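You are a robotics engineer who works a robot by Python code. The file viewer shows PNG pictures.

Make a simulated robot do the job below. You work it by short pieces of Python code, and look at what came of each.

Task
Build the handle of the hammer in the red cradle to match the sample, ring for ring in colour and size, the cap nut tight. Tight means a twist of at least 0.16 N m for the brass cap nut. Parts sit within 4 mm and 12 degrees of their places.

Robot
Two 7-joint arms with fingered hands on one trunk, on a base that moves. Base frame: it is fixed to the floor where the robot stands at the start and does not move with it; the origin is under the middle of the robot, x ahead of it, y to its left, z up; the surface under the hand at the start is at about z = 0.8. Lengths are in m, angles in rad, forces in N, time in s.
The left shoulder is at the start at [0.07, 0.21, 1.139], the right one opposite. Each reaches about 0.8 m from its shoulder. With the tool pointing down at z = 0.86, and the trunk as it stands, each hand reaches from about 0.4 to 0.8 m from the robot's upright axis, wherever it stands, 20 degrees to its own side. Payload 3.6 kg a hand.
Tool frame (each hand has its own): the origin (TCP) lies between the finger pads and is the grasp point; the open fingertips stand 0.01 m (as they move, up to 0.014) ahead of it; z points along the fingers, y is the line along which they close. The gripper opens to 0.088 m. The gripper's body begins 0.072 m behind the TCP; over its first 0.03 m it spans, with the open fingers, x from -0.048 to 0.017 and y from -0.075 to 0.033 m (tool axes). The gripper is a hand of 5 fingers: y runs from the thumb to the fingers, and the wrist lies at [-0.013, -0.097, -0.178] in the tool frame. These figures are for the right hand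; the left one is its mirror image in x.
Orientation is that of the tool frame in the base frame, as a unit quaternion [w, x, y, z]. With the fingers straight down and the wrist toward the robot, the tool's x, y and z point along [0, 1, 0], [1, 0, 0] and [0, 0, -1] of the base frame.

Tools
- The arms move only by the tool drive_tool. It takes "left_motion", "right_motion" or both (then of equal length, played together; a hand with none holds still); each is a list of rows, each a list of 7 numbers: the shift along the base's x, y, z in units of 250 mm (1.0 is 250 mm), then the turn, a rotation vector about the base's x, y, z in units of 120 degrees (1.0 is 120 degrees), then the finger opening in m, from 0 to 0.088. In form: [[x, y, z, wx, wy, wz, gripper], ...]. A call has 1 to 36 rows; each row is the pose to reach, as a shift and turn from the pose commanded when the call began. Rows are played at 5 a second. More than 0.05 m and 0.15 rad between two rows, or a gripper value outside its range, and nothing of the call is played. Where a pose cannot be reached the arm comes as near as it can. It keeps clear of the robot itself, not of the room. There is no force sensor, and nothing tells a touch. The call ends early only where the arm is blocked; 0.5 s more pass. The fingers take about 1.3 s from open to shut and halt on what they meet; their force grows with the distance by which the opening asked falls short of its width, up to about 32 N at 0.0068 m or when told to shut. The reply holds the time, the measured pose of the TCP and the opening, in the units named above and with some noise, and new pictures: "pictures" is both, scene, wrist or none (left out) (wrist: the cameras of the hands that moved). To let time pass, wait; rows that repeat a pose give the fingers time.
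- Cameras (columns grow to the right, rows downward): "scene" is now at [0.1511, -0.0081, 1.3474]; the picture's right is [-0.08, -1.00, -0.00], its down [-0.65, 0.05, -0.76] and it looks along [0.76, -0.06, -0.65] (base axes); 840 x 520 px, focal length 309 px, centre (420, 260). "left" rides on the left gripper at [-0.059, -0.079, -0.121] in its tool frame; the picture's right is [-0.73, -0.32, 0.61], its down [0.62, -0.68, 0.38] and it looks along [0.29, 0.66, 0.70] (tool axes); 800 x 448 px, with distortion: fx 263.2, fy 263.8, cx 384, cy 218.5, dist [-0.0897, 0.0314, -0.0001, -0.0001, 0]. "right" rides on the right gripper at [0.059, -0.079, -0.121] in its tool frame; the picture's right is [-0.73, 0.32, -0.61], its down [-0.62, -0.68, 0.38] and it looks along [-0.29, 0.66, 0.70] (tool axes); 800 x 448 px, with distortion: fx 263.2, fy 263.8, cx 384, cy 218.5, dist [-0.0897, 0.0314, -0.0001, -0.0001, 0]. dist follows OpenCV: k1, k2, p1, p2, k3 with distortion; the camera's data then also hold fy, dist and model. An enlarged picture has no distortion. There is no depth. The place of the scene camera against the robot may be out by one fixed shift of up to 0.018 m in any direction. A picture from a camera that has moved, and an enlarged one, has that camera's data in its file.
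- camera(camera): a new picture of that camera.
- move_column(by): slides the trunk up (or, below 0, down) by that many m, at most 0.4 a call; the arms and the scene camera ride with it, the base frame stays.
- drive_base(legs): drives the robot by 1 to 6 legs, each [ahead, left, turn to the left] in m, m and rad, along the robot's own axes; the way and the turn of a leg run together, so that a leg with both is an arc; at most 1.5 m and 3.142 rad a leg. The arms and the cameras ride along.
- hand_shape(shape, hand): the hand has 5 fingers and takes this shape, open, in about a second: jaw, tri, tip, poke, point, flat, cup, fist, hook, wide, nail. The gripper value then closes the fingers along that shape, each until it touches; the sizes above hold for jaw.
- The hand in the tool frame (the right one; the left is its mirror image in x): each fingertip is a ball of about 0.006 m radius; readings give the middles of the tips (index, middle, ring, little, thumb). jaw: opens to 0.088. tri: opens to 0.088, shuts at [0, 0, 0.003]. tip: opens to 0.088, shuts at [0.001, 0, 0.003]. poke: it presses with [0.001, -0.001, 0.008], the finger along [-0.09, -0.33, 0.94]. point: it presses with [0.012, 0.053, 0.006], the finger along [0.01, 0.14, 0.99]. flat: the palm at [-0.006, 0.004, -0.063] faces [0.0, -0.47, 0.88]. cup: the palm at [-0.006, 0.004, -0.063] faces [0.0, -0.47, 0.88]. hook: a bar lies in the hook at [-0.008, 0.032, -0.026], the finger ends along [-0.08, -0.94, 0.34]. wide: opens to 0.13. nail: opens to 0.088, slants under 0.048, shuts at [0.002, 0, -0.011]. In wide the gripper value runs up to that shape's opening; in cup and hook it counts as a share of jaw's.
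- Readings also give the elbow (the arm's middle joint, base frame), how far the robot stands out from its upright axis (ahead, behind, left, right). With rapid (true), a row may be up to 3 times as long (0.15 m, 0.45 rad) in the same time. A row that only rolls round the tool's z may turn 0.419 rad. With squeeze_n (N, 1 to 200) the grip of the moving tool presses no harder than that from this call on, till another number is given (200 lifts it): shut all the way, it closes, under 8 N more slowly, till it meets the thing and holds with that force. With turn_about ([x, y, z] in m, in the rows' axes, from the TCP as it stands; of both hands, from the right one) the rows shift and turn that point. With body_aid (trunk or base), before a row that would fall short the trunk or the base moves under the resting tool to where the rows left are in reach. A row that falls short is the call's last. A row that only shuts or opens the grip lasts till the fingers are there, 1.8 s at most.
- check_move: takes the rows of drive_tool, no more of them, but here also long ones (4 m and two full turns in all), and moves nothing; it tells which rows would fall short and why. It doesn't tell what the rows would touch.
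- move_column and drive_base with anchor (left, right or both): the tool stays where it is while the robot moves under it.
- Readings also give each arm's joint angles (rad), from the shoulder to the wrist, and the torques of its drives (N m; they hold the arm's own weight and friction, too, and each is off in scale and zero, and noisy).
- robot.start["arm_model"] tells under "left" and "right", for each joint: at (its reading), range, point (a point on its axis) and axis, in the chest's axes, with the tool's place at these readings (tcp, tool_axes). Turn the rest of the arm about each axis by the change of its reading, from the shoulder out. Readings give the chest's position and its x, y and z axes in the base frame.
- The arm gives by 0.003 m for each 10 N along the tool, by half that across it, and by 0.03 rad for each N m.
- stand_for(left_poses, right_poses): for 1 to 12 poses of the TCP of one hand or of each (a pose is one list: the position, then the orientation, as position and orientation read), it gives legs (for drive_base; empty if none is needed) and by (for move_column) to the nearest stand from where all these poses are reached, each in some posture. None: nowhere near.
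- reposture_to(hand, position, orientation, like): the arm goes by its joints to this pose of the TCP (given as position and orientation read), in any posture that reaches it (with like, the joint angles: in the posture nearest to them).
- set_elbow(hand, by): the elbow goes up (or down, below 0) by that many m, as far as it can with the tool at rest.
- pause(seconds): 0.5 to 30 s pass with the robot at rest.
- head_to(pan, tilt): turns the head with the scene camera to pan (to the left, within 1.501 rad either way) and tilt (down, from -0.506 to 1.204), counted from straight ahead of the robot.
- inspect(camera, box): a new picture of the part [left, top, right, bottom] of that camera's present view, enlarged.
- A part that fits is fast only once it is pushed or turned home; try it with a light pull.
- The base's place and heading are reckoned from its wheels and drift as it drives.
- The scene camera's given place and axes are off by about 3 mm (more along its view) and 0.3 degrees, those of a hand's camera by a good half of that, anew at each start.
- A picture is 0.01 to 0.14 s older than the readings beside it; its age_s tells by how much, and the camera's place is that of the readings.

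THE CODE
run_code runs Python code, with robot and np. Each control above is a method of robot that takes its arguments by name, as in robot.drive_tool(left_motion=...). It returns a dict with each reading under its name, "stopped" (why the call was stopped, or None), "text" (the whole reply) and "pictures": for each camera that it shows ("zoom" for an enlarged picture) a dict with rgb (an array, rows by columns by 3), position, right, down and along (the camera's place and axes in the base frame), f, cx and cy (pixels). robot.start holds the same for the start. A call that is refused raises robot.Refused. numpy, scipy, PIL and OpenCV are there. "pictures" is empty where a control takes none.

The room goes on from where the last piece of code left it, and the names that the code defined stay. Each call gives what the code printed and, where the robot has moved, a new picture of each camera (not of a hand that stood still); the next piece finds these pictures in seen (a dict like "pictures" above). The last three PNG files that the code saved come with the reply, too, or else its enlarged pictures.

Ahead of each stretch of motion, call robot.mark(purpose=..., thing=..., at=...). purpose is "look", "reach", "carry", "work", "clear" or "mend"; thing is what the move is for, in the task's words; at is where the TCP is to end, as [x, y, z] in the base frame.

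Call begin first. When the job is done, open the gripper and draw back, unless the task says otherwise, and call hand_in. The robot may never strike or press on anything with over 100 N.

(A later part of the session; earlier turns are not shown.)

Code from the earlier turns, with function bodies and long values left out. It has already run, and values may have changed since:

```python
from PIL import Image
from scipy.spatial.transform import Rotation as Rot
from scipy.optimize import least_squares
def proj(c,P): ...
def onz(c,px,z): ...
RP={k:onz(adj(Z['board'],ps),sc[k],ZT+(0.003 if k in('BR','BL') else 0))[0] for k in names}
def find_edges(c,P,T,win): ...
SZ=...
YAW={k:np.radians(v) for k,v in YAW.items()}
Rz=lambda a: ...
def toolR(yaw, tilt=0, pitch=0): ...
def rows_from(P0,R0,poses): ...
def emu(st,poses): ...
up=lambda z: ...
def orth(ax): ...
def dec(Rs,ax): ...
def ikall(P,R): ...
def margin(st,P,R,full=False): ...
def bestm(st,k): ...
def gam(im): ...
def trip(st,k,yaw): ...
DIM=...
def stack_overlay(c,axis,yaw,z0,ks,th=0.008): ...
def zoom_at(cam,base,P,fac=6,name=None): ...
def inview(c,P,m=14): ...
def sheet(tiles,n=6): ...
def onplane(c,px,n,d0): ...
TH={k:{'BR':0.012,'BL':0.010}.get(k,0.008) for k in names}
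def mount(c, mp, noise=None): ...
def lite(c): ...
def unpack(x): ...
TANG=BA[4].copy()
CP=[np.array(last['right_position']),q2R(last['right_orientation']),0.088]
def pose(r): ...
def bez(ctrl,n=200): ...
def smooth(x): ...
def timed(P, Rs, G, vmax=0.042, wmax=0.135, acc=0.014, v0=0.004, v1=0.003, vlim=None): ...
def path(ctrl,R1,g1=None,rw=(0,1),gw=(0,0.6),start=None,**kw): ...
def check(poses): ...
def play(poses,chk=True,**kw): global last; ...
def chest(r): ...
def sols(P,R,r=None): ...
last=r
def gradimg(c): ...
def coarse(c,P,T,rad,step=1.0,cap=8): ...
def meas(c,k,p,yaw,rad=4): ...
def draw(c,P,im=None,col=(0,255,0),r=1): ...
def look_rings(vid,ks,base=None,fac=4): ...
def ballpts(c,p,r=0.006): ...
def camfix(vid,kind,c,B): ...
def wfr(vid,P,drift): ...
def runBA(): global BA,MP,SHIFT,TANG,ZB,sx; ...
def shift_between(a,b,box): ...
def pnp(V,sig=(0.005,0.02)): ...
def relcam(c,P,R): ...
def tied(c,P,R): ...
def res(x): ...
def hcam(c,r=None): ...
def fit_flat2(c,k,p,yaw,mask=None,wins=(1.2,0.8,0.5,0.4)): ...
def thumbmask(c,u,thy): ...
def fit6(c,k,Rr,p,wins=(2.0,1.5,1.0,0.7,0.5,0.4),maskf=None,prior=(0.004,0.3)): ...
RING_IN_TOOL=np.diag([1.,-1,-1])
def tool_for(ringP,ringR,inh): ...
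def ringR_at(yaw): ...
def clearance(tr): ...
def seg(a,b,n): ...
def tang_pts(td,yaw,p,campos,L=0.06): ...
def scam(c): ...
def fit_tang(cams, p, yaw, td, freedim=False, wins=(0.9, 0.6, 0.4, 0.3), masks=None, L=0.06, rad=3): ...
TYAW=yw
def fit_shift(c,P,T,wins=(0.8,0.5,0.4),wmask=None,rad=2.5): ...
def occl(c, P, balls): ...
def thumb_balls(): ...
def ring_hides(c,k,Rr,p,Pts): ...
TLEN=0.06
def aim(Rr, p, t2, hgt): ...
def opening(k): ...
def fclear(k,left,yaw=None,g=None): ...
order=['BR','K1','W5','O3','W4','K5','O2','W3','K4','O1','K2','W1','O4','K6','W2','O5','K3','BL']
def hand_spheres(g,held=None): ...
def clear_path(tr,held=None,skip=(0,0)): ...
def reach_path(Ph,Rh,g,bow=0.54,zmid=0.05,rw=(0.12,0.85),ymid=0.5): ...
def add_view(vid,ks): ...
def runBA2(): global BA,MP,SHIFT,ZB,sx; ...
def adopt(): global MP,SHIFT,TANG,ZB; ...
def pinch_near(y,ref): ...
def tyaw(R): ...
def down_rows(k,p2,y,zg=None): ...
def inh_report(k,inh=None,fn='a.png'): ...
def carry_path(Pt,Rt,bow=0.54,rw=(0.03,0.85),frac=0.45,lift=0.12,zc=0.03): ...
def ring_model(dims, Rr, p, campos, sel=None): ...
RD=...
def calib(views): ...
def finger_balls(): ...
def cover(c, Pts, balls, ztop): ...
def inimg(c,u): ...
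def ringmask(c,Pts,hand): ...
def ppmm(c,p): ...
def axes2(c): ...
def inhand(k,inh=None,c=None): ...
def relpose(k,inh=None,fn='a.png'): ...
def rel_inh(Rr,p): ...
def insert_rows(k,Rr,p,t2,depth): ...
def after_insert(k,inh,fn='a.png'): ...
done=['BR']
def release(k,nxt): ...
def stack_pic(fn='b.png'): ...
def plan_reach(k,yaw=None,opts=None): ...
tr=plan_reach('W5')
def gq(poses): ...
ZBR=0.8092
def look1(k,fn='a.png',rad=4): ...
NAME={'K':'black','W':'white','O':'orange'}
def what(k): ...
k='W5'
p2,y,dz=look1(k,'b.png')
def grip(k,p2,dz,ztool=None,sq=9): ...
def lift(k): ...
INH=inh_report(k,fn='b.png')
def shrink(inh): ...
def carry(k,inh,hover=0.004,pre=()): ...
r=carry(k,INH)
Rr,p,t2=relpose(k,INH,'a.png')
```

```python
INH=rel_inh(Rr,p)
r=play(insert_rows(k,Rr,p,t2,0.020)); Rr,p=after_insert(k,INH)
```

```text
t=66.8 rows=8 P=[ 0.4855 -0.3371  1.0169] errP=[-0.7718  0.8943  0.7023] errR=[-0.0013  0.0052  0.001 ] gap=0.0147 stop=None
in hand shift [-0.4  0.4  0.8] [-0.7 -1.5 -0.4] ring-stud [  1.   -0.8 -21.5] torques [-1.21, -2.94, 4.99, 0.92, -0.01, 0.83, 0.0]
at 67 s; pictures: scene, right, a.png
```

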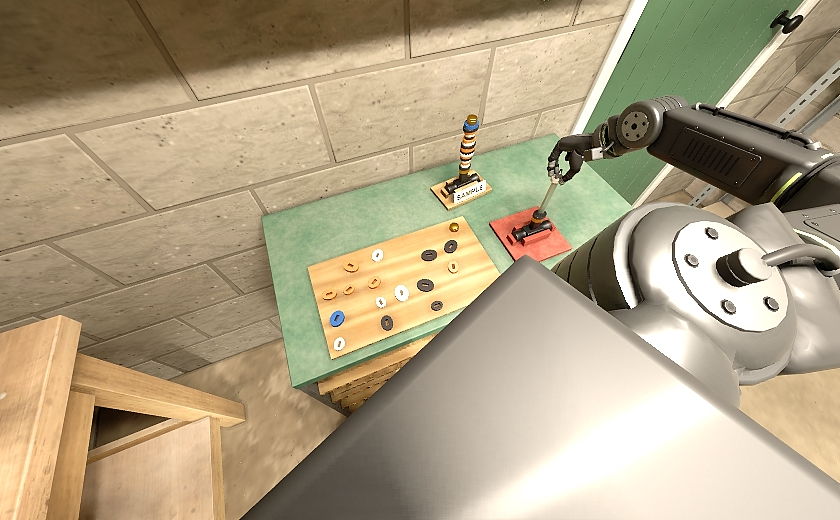

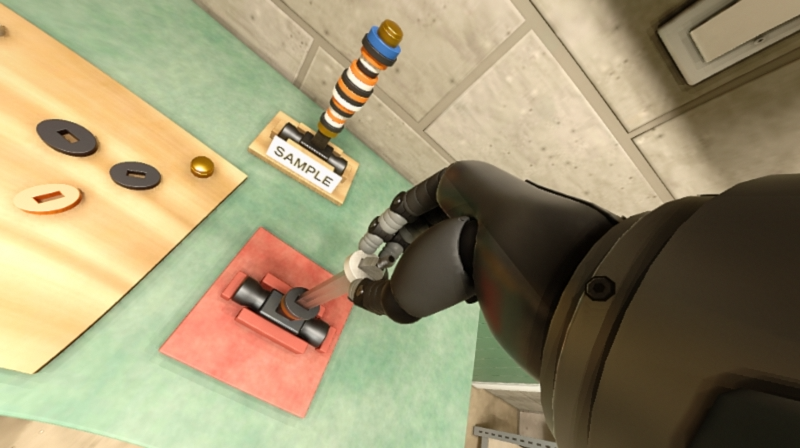

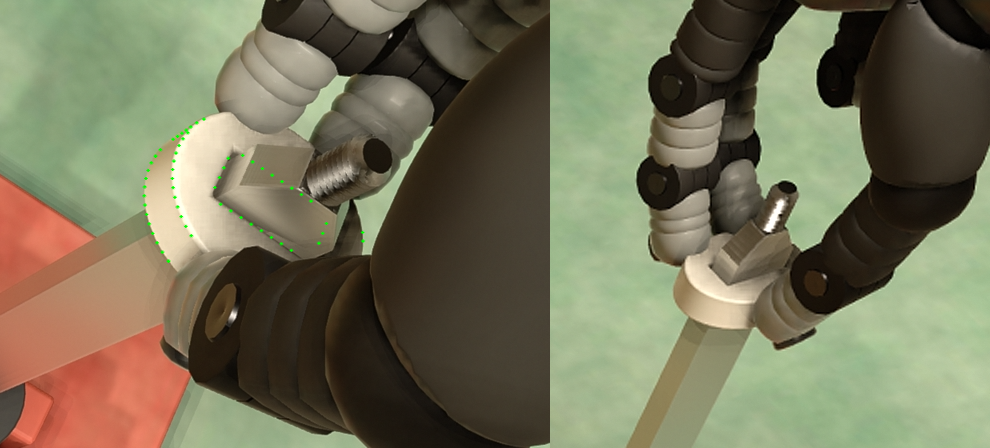

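```python
ZG=0.8190
def pick(k,yaw=None):
    tr=plan_reach(k,yaw); assert tr
    robot.mark(purpose='reach',thing=what(k),at=[float(x) for x in RP[k]])
    r=play(tr,chk=False); print(r['right_joint angles'])
    p2,y,dz=look1(k); r=play(down_rows(k,p2,y,ZG+(0.0008 if TH[k]>0.009 else 0))); print(r['right_joint torques'])
    p2,y,dz=look1(k); P,R=pose(last); assert np.abs((R.T@(p2-P))[:2]).max()<0.004
    grip(k,p2,dz,ztool=0.0094-TH[k]+0*0.001)
    inh=inh_report(k,fn='a.png'); g=last['right_finger_gap']; w=2*RD[SZ[k]][1]
    assert w-0.012<g<w+0.002, 'gap'
    assert np.linalg.norm(inh[1][:2])<0.004 and Rot.from_matrix(inh[0]@RING_IN_TOOL).magnitude()<0.2
    return inh
def bring(k,inh):
    robot.mark(purpose='carry',thing=what(k),at=[float(x) for x in TANG])
    carry(k,inh,pre=(0.002,0.007)); w=2*RD[SZ[k]][1]; assert w-0.012<last['right_finger_gap'], 'lost'
    return relpose(k,inh,'b.png')
def thread(k,Rr,p,t2,depth=0.020):
    rel=Rz(TYAW).T@(p-t2); rot=Rot.from_matrix(Rz(TYAW).T@Rr).magnitude()
    assert abs(rel[0])<0.005 and abs(rel[1])<0.005 and rot<0.17 and rel[2]>TH[k]+0.0005, 'far off'
    if abs(rel[1])>0.0024 or rot>0.1:
        inh=rel_inh(Rr,p); play([aim(Rr,p,t2,TH[k]+0.003)+(0.0,)]); Rr,p,t2=relpose(k,inh,'b.png')
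    inh=rel_inh(Rr,p); play(insert_rows(k,Rr,p,t2,depth)); Rr,p=after_insert(k,inh,'c.png')
    return Rr,p
release('W5','O3'); stack_pic('s.png')
k='O3'; INH=pick(k); Rr,p,t2=bring(k,INH)
```

```text
t=68.5 rows=1 P=[ 0.4856 -0.3371  1.0168] errP=[-0.6718  0.8943  0.6023] errR=[-0.0001  0.0036  0.0009] gap=0.0359 stop=None
{} 17 {'tang': 0.0123, 'sample': 0.1535} every row is in reach
t=73.3 rows=17 P=[0.6288 0.1353 0.836 ] errP=[-3.3332  0.0654  0.6017] errR=[0.0028 0.0003 0.0004] gap=0.0359 stop=None
[1.187, 0.749, -2.065, 1.813, 0.204, -0.899, 1.751]
O3 seen-map [-0.1 -0.3] dz by size 0.43 dyaw 0.1 score 7.4 fit 0.024 in tool [-1.1  3.1 18.8]
t=74.6 rows=4 P=[0.6354 0.1348 0.8196] errP=[-0.4041 -0.0949  1.2017] errR=[ 0.0028  0.0003 -0.0006] gap=0.0359 stop=None
[13.04, 1.76, 3.62, 1.89, -0.45, 0.05, 0.01]
O3 seen-map [-0.3  0.1] dz by size 0.04 dyaw 0.4 score 7.2 fit 0.021 in tool [ 1.1 -3.4  2.4]
settle [ 0.9 -2.5  1. ]
t=76.6 rows=2 P=[0.6331 0.1342 0.8193] errP=[-0.0988 -1.1281  1.8814] errR=[ 0.0028  0.0003 -0.0006] gap=0.0131 stop=None
[13.25, 2.07, 3.42, 2.08, -0.31, 0.09, -0.03] [[0.008, 0.0126, 0.0042], [-0.0069, 0.0128, 0.0029], [-0.0208, -0.0059, -0.0503], [-0.0298, -0.0069, -0.0561], [0.0006, -0.0154, 0.0031]]
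O3 in tool [1.16 0.37 1.79] rot [-0.6 -2.5 -1.2] fit 0.023 gap 0.0131
t=81.7 rows=19 P=[ 0.4847 -0.3407  1.0476] errP=[-0.366  -1.0005 -1.4852] errR=[ 0.0023 -0.0005  0.0024] gap=0.0121 stop=None
{} {'tang': 0.02, 'sample': 0.1591} [1.682, 2.187, -1.84, 1.824, 1.466, -0.773, 0.023]
O3: ring-stud (along,across,up) [-1.42  0.13 10.53] rot [ 1.8 -0.8 -1.4] | in tool [ 0.8 -0.1  1.8] moved from hand-only [-0.4  0.3  0.8] [1.5 0.4 0.5] fit [0.04, 0.07, 0.06, 0.02] tang-map [-0.4  0.1 -0. ]
at 82 s; pictures: scene, right, s.png, a.png, b.png
```

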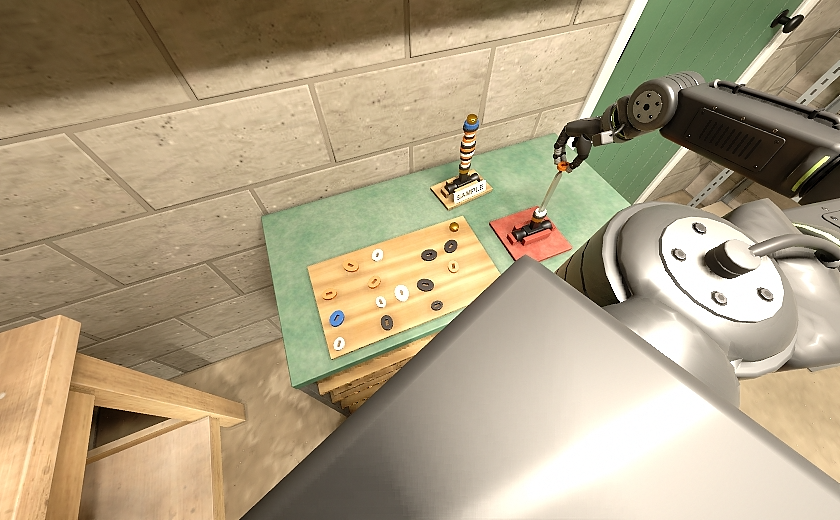

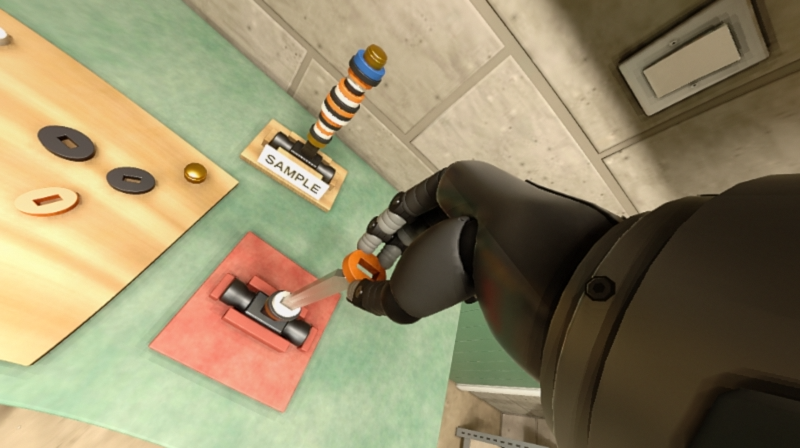

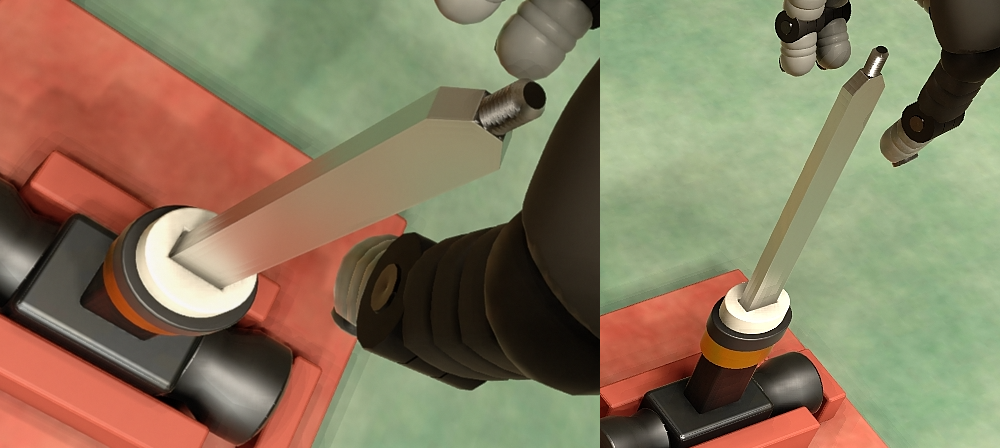

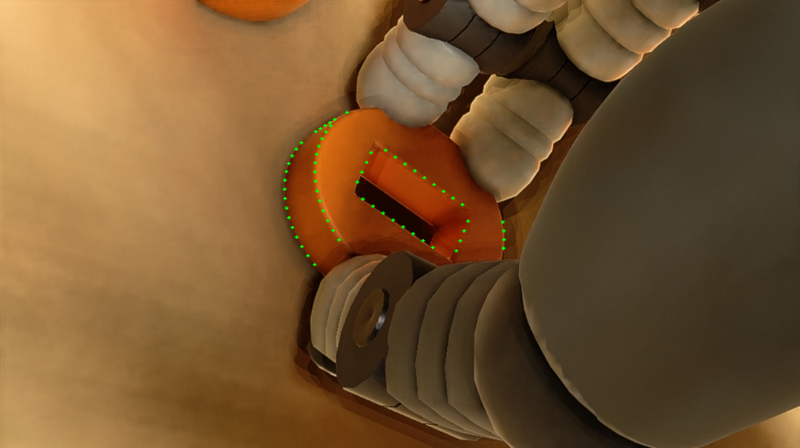

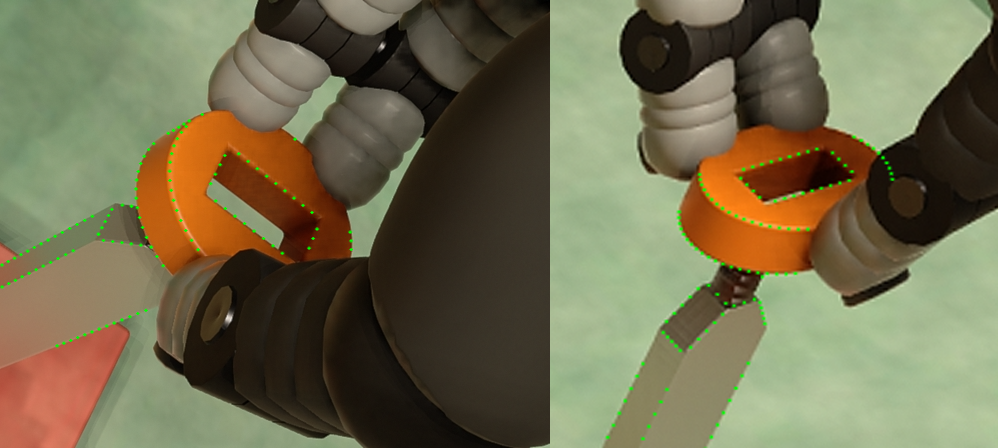

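```python
def aim(Rr,p,t2,hgt):
    dR=Rz(TYAW)@Rr.T; P,R=pose(last); Pn=t2+up(hgt)+dR@(P-p)
    return Pn-0.6*(P-CP[0]),dR@CP[1]
def down_rows(k,p2,y,zg=None):
    P,R=pose(last); Rn=toolR(pinch_near(y,tyaw(CP[1])))
    Pg=np.r_[p2[:2],zg or ZG]+Rn@np.array([0,0.0004,0]); Pn=Pg-np.array([0.35,0.35,0.6])*(P-CP[0])
    return path([np.r_[Pn[:2],(CP[0][2]+Pn[2])/2],Pn],Rn,vmax=0.006,acc=0.003,v0=0.004,v1=0.001)
carry.__defaults__=(0.005,())
Rr,p=thread(k,Rr,p,t2)
```

```text
t=83.7 rows=8 P=[ 0.4855 -0.3388  1.0181] errP=[ 0.1344 -0.0786  0.1223] errR=[ 0.0053 -0.0002 -0.0014] gap=0.0121 stop=None
in hand shift [ 0. -0. -0.] [-0. -0.  0.] ring-stud [  0.6   0.2 -19. ] torques [-2.3, -0.66, 4.78, 1.19, -0.01, 0.72, 0.0]
at 84 s; pictures: scene, right, c.png
```

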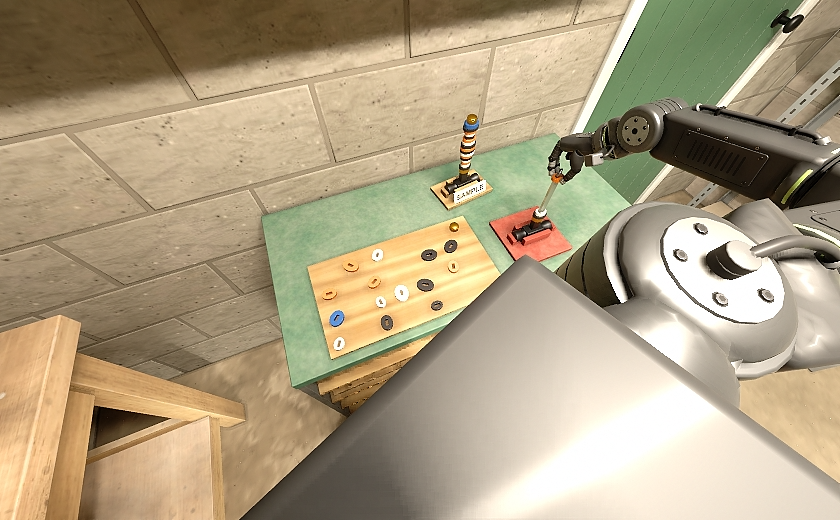

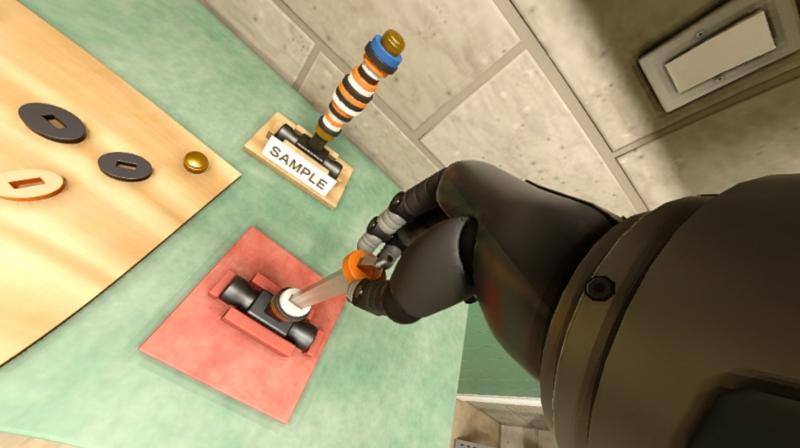

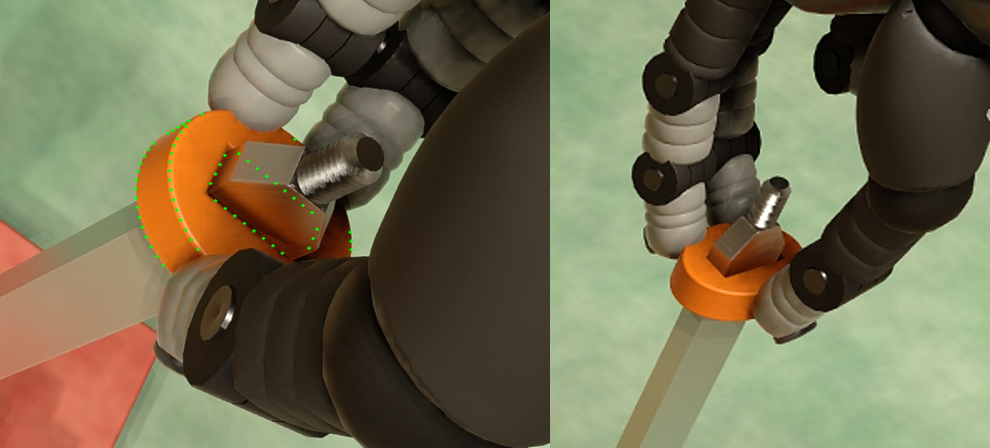

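```python
def cycle(prev,k,yaw=None,depth=0.020):
    release(prev,k); stack_pic('s.png')
    inh=pick(k,yaw); Rr,p,t2=bring(k,inh); thread(k,Rr,p,t2,depth)
    Image.open('s.png').copy().save('s.png')
cycle('O3','W4')
```

```text
t=85.4 rows=1 P=[ 0.485  -0.3386  1.0179] errP=[-0.3656  0.1214 -0.0777] errR=[ 0.0053 -0.0002 -0.0014] gap=0.0367 stop=None
{} 18 {'tang': 0.0128, 'sample': 0.1651} every row is in reach
t=90.2 rows=18 P=[0.5292 0.2175 0.838 ] errP=[ 0.0962 -0.7657  2.6017] errR=[ 0.0011 -0.0026 -0.0001] gap=0.0366 stop=None
[1.112, 0.7, -2.077, 1.988, 0.086, -0.773, 1.374]
W4 seen-map [1.1 0.2] dz by size 0.09 dyaw 0.4 score 6.8 fit 0.018 in tool [ 0.   1.3 20.8]
t=91.4 rows=4 P=[0.5304 0.2171 0.8188] errP=[-0.0408 -1.9345  1.361 ] errR=[ 0.     -0.     -0.0013] gap=0.037 stop=None
[10.95, 1.78, 2.35, 2.53, -0.01, 0.36, -0.08]
W4 seen-map [-0.  -1.1] dz by size 0.35 dyaw -0.2 score 6.7 fit 0.027 in tool [ 1.  -0.9  1.6]
settle [ 0.8 -0.5  0. ]
t=92.4 rows=2 P=[0.5282 0.2166 0.8203] errP=[-1.3341 -2.6624  2.8855] errR=[-0.003   0.0034  0.0013] gap=0.0195 stop=None
[11.48, 1.7, 2.62, 1.94, -0.36, 0.11, -0.1] [[0.0085, 0.0143, 0.0032], [-0.0069, 0.0147, 0.0022], [-0.0212, -0.0063, -0.0461], [-0.0298, -0.0072, -0.052], [-0.0011, -0.0226, 0.0033]]
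W4 in tool [-0.82 -1.37  2.58] rot [-1.6 -1.8 -0.7] fit 0.028 gap 0.0195
t=98.2 rows=21 P=[ 0.4854 -0.337   1.0485] errP=[-1.8655  1.2294 -2.3771] errR=[ 0.0008  0.0012 -0.0015] gap=0.0131 stop=None
{} {'tang': 0.0209, 'sample': 0.1718} [1.595, 2.173, -1.812, 1.838, 1.477, -0.726, 0.054]
W4: ring-stud (along,across,up) [-0.49  2.71 12.25] rot [ 1.5 -1.3  1. ] | in tool [-1.  -2.1  1.1] moved from hand-only [-0.6  0.5  1.2] [2.4 0.6 0.8] fit [0.05, 0.03, 0.07, 0.02] tang-map [ 0.1  1.  -0.1]
t=98.8 rows=1 P=[ 0.4885 -0.338   1.0472] errP=[-0.7499 -0.0546 -1.5084] errR=[ 0.003  -0.0006 -0.0017] gap=0.0127 stop=None
W4: ring-stud (along,across,up) [-0.3   0.39 10.45] rot [-0.3  0.7  0.4] | in tool [-1.2 -2.   1.4] moved from hand-only [-0.2  0.1  0.4] [1.8 0.5 1.4] fit [0.05, 0.07, 0.05, 0.02] tang-map [1.  0.3 0. ]
t=100.7 rows=8 P=[ 0.4897 -0.3364  1.0179] errP=[0.2939 1.4059 0.238 ] errR=[-0.0014  0.0035 -0.0011] gap=0.0128 stop=None
in hand shift [ 0. -0.  0.] [-0. -0.  0.] ring-stud [  2.1  -1.2 -18.8] torques [-0.92, -0.75, 4.96, 0.33, -0.02, 0.9, 0.01]
at 101 s; pictures: scene, right, b.png, c.png, s.png
```

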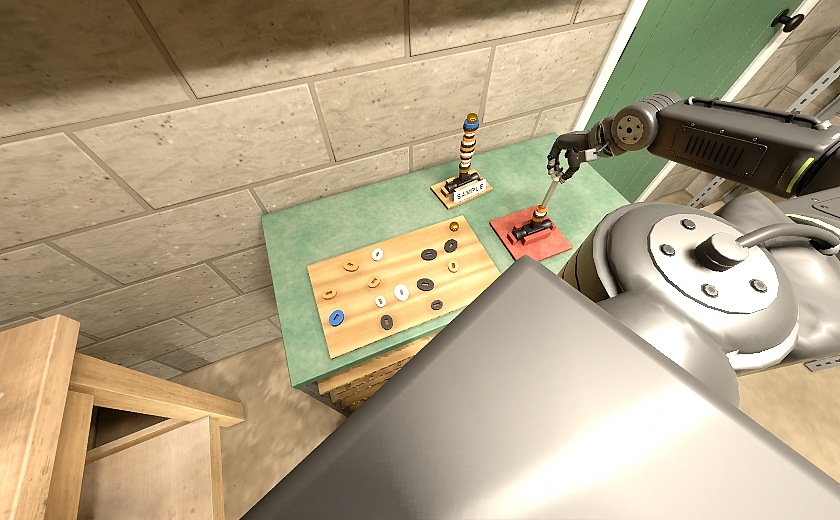

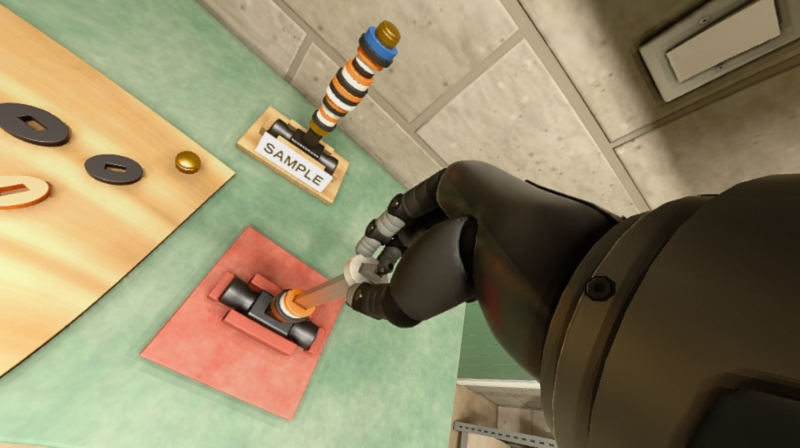

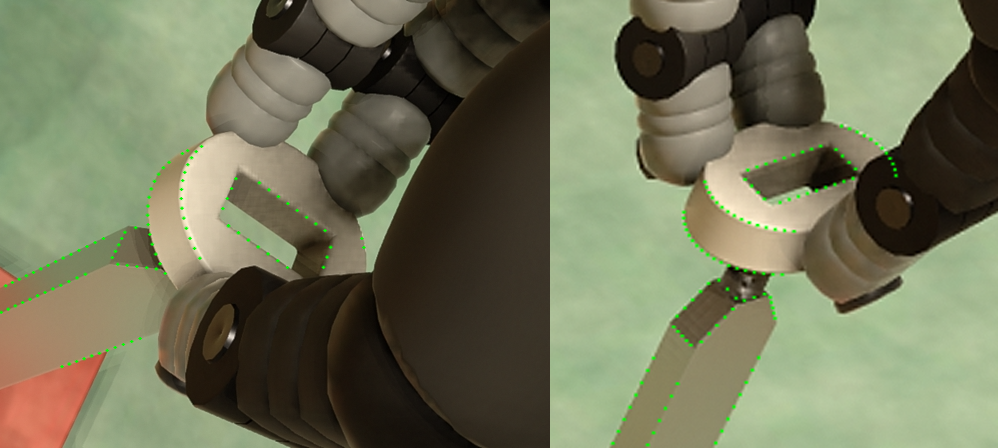

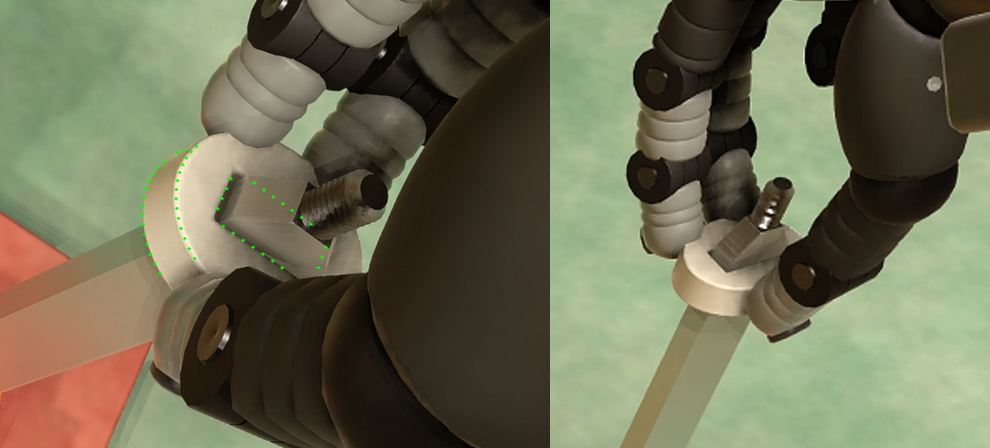

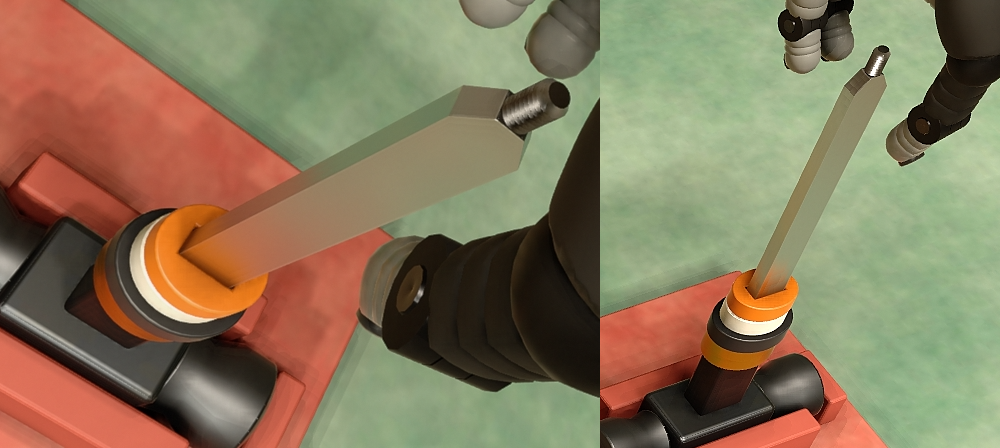

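```python
import scipy.optimize as so
def least_squares(f,x0,**kw):
    x0=np.array(x0,float); s=so.least_squares(lambda d:f(x0+d),np.zeros_like(x0),**kw); s.x=s.x+x0; return s
ZG=0.8195
def stuck(k,inh):
    a,b=RD[SZ[k]][:2]; t=np.array(last['right_fingertips']); x,y=inh[1][:2]
    e=[t[j,1]-y-b*np.sqrt(1-min(((t[j,0]-x)/a)**2,0.8)) for j in (0,1)]+[y-b-t[4,1]]
    print('tip centres from the ring edge',np.round(np.array(e)*1000,1)); return max(e)>0.0068
def pick(k,yaw=None):
    tr=plan_reach(k,yaw); assert tr
    robot.mark(purpose='reach',thing=what(k),at=[float(x) for x in RP[k]])
    r=play(tr,chk=False); print(r['right_joint angles'])
    return pick2(k)
def pick2(k):
    p2,y,dz=look1(k); r=play(down_rows(k,p2,y,ZG+(0.0012 if TH[k]>0.009 else 0))); print(r['right_joint torques'])
    p2,y,dz=look1(k); P,R=pose(last); assert np.abs((R.T@(p2-P))[:2]).max()<0.004
    grip(k,p2,dz,ztool=0.0098-TH[k])
    inh=inh_report(k,fn='a.png')
    if stuck(k,inh):
        P1=CP[0]+up(0.001); play([(P1,CP[1],0.0)]*2); inh=inh_report(k,fn='a.png'); stuck(k,inh)
    g=last['right_finger_gap']; w=2*RD[SZ[k]][1]
    assert w-0.012<g<w+0.002, 'gap'
    assert np.linalg.norm(inh[1][:2])<0.004 and Rot.from_matrix(inh[0]@RING_IN_TOOL).magnitude()<0.2
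    return inh
cycle('W4','K5')
```

```text
t=102.3 rows=1 P=[ 0.4899 -0.3364  1.0178] errP=[0.4939 1.4059 0.138 ] errR=[-0.0042  0.0039 -0.0039] gap=0.0415 stop=None
{} 17 {'tang': 0.012, 'sample': 0.158} every row is in reach
t=106.9 rows=17 P=[0.5104 0.1081 0.8343] errP=[ 2.4595 -0.5803 -1.0983] errR=[ 0.0016 -0.0023 -0.0005] gap=0.0417 stop=None
[1.056, 1.075, -1.998, 1.965, 0.702, -0.276, 0.229]
K5 seen-map [-1.7 -0.1] dz by size -1.38 dyaw -0.6 score 7.9 fit 0.034 in tool [ 4.1 -1.  17.1]
t=108.0 rows=4 P=[0.5062 0.1087 0.8217] errP=[ 0.7024 -0.4309  1.541 ] errR=[-0.0007 -0.0039  0.0022] gap=0.0417 stop=None
[8.86, 3.71, 3.18, 3.14, -0.06, 0.67, -0.01]
K5 seen-map [-0.8  1.4] dz by size -0.14 dyaw -0.4 score 7.9 fit 0.036 in tool [-0.4  1.6  4.5]
settle [-0.3  1.6  2.8]
t=109.6 rows=2 P=[0.5066 0.1095 0.819 ] errP=[ 0.2357 -0.9648  1.6133] errR=[-0.0007 -0.0039  0.0022] gap=0.0177 stop=None
[8.82, 4.54, 2.92, 3.23, 0.04, 0.75, -0.02] [[0.0079, 0.0134, 0.0036], [-0.0084, 0.0158, 0.003], [-0.0212, -0.0053, -0.049], [-0.0297, -0.007, -0.0545], [0.0007, -0.0178, 0.0027]]
K5 in tool [-1.95 -0.02  2.23] rot [ 1.6 -1.2 -0.2] fit 0.017 gap 0.0177
tip centres from the ring edge [2.3 3.3 4.3]
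t=114.6 rows=19 P=[ 0.4869 -0.3381  1.0488] errP=[ 0.696  -1.3249 -1.7437] errR=[-0.0034  0.0024  0.0034] gap=0.0182 stop=None
{} {'tang': 0.0205, 'sample': 0.1739} [1.581, 2.18, -1.805, 1.848, 1.473, -0.7, 0.051]
K5: ring-stud (along,across,up) [-1.45 -0.17 11.82] rot [0.3 1.2 0.4] | in tool [-2.2 -0.4  1.5] moved from hand-only [-0.4  0.3  0.8] [0.8 0.4 1.3] fit [0.03, 0.08, 0.07, 0.01] tang-map [ 0.4 -0.   0.2]
t=116.6 rows=8 P=[ 0.4868 -0.3356  1.0194] errP=[0.1259 0.2908 1.3246] errR=[-0.0008 -0.0017  0.0019] gap=0.0182 stop=None
in hand shift [ 0.1 -0.1 -0.3] [-0.1 -1.5  1.6] ring-stud [  1.2   0.2 -17.1] torques [-1.57, -0.64, 4.92, 0.36, -0.03, 0.81, 0.01]
at 117 s; pictures: scene, right, b.png, c.png, s.png
```

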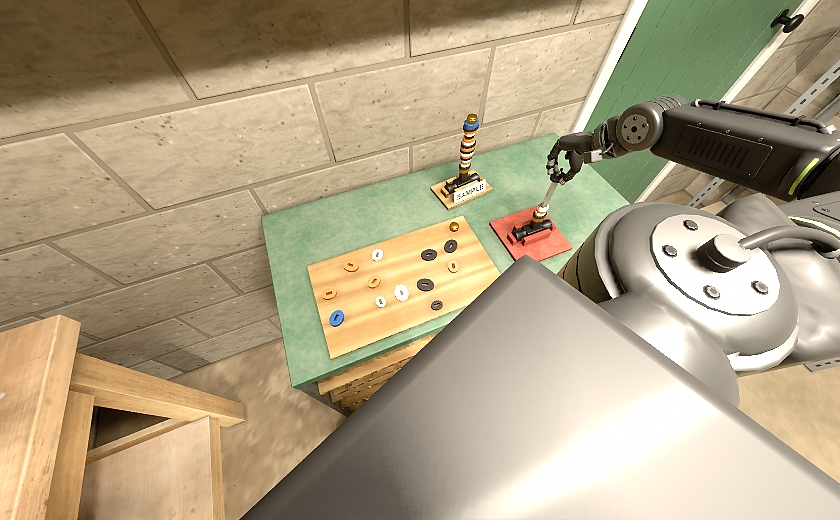

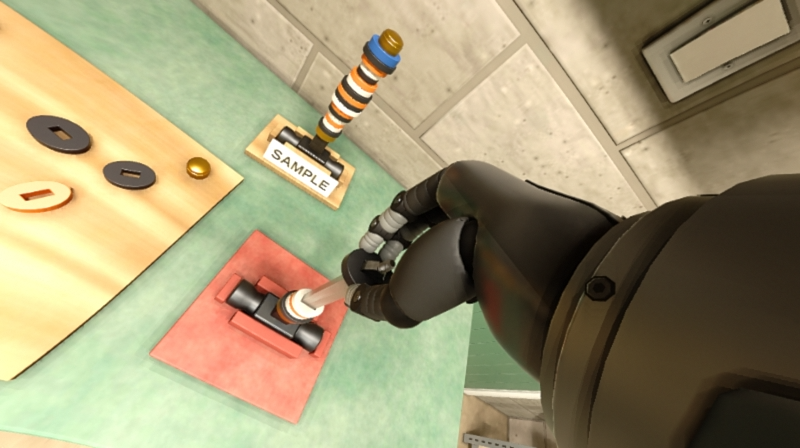

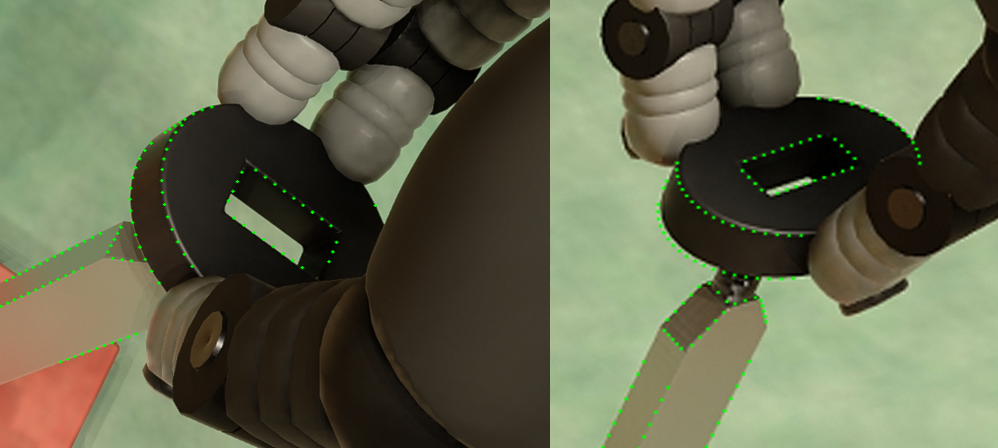

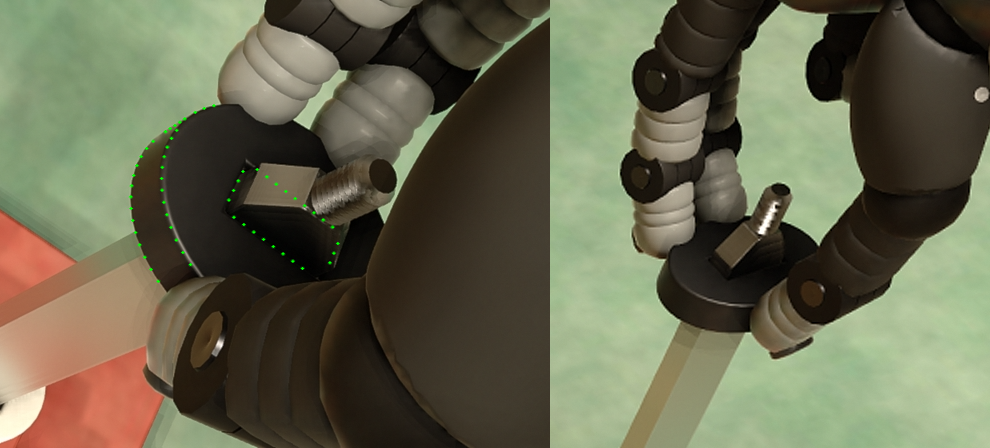

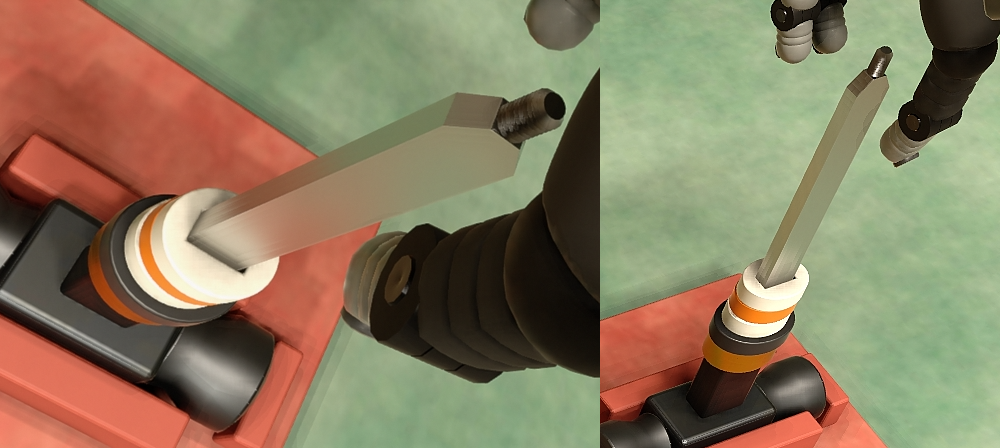

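```python
cycle('K5','O2',depth=0.021)
```

```text
t=118.2 rows=1 P=[ 0.4867 -0.3356  1.0193] errP=[0.0259 0.2908 1.2246] errR=[-0.0008 -0.0017  0.0019] gap=0.0419 stop=None
{} 18 {'tang': 0.0152, 'sample': 0.1534} every row is in reach
t=123.2 rows=18 P=[0.6476 0.179  0.8358] errP=[-1.6675  0.68    0.4017] errR=[-0.0028  0.0004 -0.0015] gap=0.0423 stop=None
[1.216, 0.469, -2.07, 1.663, 0.45, -1.236, 2.112]
O2 seen-map [-0.1 -0.7] dz by size -0.33 dyaw -0.2 score 7.4 fit 0.017 in tool [-0.9  1.9 18.6]
t=124.5 rows=4 P=[0.6503 0.1778 0.8195] errP=[0.1885 0.5493 0.241 ] errR=[-0.0012  0.0016  0.0018] gap=0.0423 stop=None
[14.52, 0.43, 3.58, 1.27, -0.49, -0.04, -0.04]
O2 seen-map [ 0.9 -0.5] dz by size -0.09 dyaw -0.0 score 6.9 fit 0.021 in tool [-0.  -0.1  2.3]
settle [-0.   0.2  0.5]
t=126.1 rows=2 P=[0.6502 0.1783 0.8186] errP=[-0.0616  1.1131 -0.112 ] errR=[-0.0012  0.0016  0.0018] gap=0.0195 stop=None
[14.5, 0.45, 3.57, 1.22, -0.45, -0.05, -0.01] [[0.0077, 0.0142, 0.0041], [-0.0076, 0.0152, 0.0026], [-0.0208, -0.0062, -0.0487], [-0.0295, -0.0071, -0.0547], [0.0004, -0.0185, 0.0017]]
O2 in tool [-0.08 -0.39  1.79] rot [-1.6 -2.  -0.9] fit 0.02 gap 0.0195
tip centres from the ring edge [2.5 3.4 4.6]
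t=131.5 rows=20 P=[ 0.4884 -0.3363  1.0531] errP=[2.2665 2.3904 3.0074] errR=[ 0.0003  0.0016 -0.0005] gap=0.0178 stop=None
{} {'tang': 0.0193, 'sample': 0.1586} [1.721, 2.187, -1.834, 1.841, 1.428, -0.824, 0.049]
O2: ring-stud (along,across,up) [ 1.66 -1.22 15.12] rot [ 1.2  0.2 -1.2] | in tool [-0.3 -0.5  2.5] moved from hand-only [-0.1  0.1  0.2] [1.4 0.2 0.9] fit [0.03, 0.08, 0.07, 0.01] tang-map [0.5 0.9 0.2]
t=133.6 rows=8 P=[ 0.4856 -0.3387  1.0148] errP=[ 0.2092  0.3198 -0.3904] errR=[-0.0005  0.003  -0.0035] gap=0.0184 stop=None
in hand shift [-0.5  0.7  0.4] [-0.9  0.3  0.1] ring-stud [ -0.9  -0.1 -23.4] torques [-1.62, -1.8, 4.7, -0.3, -0.3, 0.63, -0.04]
at 134 s; pictures: scene, right, b.png, c.png, s.png
```

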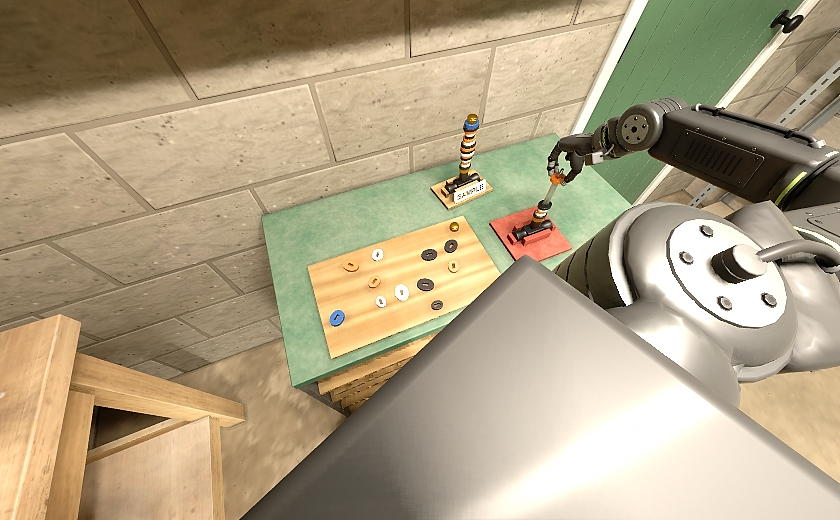

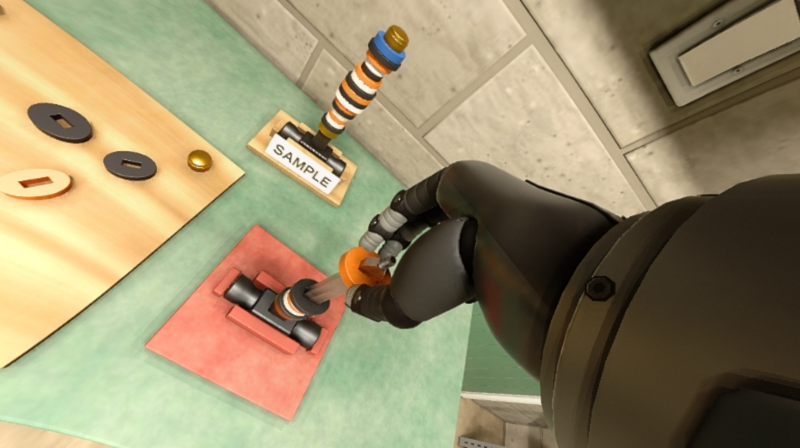

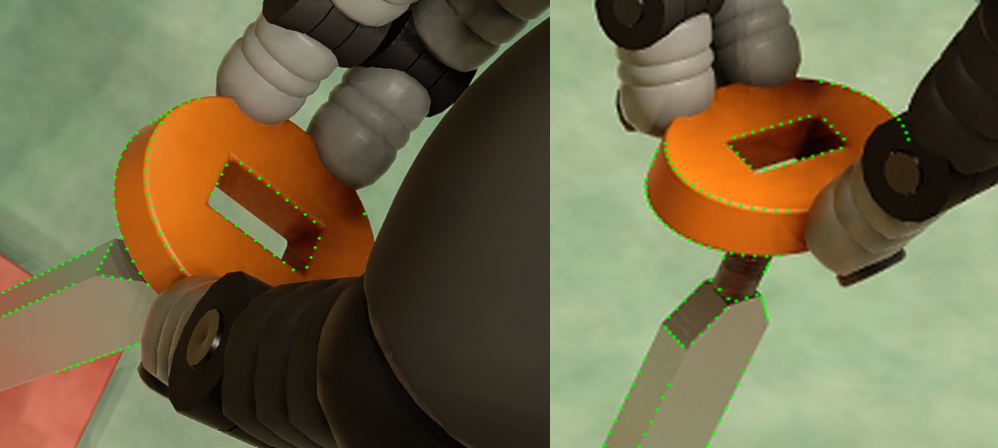

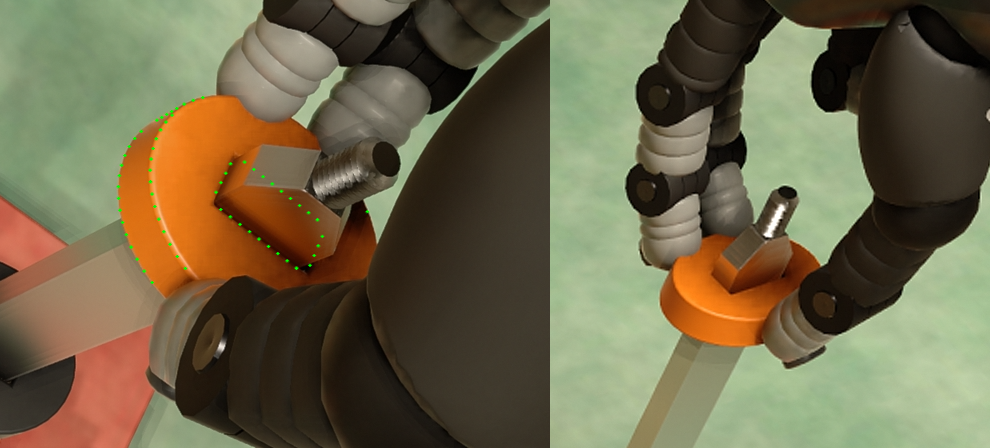

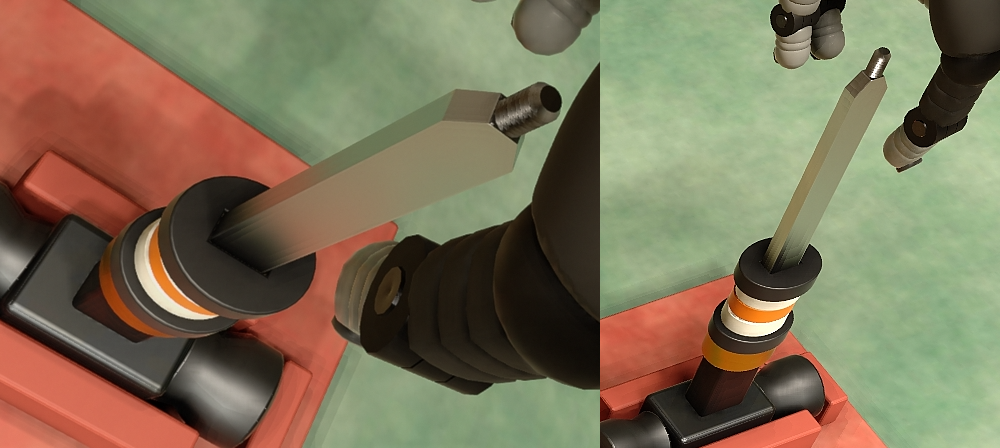

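```python
def opening(k): return 0.0445 if k=='W3' else round(2*DIM[SZ[k]][1]+0.0155,4)
left=[j for j in order if j not in done and j!='O2']
print([fclear('W3',['W3',j]) for j in ('K4','W2','O4')])
def stack_depth(): return 0.158-sum(TH[j] for j in done)
def cycle(prev,k,yaw=None,depth=0.021):
    global TLEN
    release(prev,k); stack_pic('s.png'); TLEN=min(0.06,stack_depth()-0.002)
    inh=pick(k,yaw); Rr,p,t2=bring(k,inh); thread(k,Rr,p,t2,depth)
    Image.open('s.png').copy().save('s.png')
cycle('O2','W3')
```

```text
[(3.6, 't', 'K4'), (6.1, 'i', 'W2'), (28.2, 'm', 'O4')]
t=135.3 rows=1 P=[ 0.4855 -0.3388  1.0145] errP=[ 0.1092  0.2198 -0.6904] errR=[-0.0005  0.003  -0.0035] gap=0.0445 stop=None
{} 16 {'tang': 0.0164, 'sample': 0.1557} every row is in reach
t=139.7 rows=16 P=[0.5496 0.0401 0.833 ] errP=[ 1.0471  0.319  -2.3983] errR=[0.0023 0.0016 0.0028] gap=0.0442 stop=None
[1.164, 1.159, -2.073, 1.805, 1.724, -0.19, -0.78]
W3 seen-map [-1.7  1. ] dz by size -1.08 dyaw 0.6 score 7.9 fit 0.03 in tool [ 2.7 -0.4 15.8]
t=140.9 rows=4 P=[0.548  0.0394 0.8217] errP=[ 1.3361 -1.6194  0.761 ] errR=[ 0.0023  0.0016 -0.0011] gap=0.0442 stop=None
[9.28, 3.66, 3.38, 1.75, 0.19, 0.56, -0.06]
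W3 seen-map [1.3 0.4] dz by size 1.0 dyaw 0.5 score 7.8 fit 0.033 in tool [-1.4  1.4  4.5]
settle [-1.1  1.3  2.2]
t=142.1 rows=2 P=[0.5483 0.0424 0.8187] errP=[ 0.1026  0.5484 -0.0388] errR=[ 0.0039 -0.0007 -0.0011] gap=0.0234 stop=None
[8.28, 4.79, 2.16, 1.04, -0.01, 0.19, -0.06] [[0.0077, 0.0161, 0.0044], [-0.006, 0.017, 0.0038], [-0.0213, -0.0063, -0.0459], [-0.0304, -0.0065, -0.0528], [0.0006, -0.024, 0.0031]]
W3 in tool [-0.83 -1.51  3.31] rot [-1.9 -1.5  0.9] fit 0.031 gap 0.0234
tip centres from the ring edge [3.  3.  6.5]
t=147.0 rows=19 P=[ 0.4879 -0.3392  1.0504] errP=[ 0.4816 -0.9508 -1.2097] errR=[ 0.0011  0.0007 -0.    ] gap=0.0237 stop=None
{} {'tang': 0.0166, 'sample': 0.1668} [1.501, 2.155, -1.759, 1.824, 1.534, -0.688, 0.031]
W3: ring-stud (along,across,up) [-2.12 -3.37 12.32] rot [-0.3  5.5  0.4] | in tool [-1.1  0.4  3.1] moved from hand-only [ 0.4 -0.3 -0.6] [-1.9  0.7  1. ] fit [0.06, 0.04, 0.07, 0.02] tang-map [-0.5  1.2 -0.3]
t=147.8 rows=1 P=[ 0.4864 -0.3364  1.0495] errP=[ 1.5769 -0.3645 -0.3999] errR=[ 0.0025  0.0007 -0.0003] gap=0.0237 stop=None
W3: ring-stud (along,across,up) [-1.31 -4.93  5.12] rot [-0.6 -4.9  2. ] | in tool [-2.6  3.6  8.9] moved from hand-only [ 3.1 -1.8 -6.2] [ 2.  -0.1  2.5] fit [0.05, 0.04, 0.08, 0.01] tang-map [-0.8  2.3 -0.1]
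t=149.6 rows=7 P=[ 0.4813 -0.3315  1.0256] errP=[-0.0963  1.3643  2.1191] errR=[-0.0007 -0.      0.0008] gap=0.021 stop=None
in hand shift [-2.1 -0.1 -0.2] [ -9.3  10.2 -17.6] ring-stud [  1.2   2.9 -18.5] torques [-2.2, 2.09, 4.03, -1.17, -0.2, 0.41, -0.08]
at 150 s; pictures: scene, right, b.png, c.png, s.png
```

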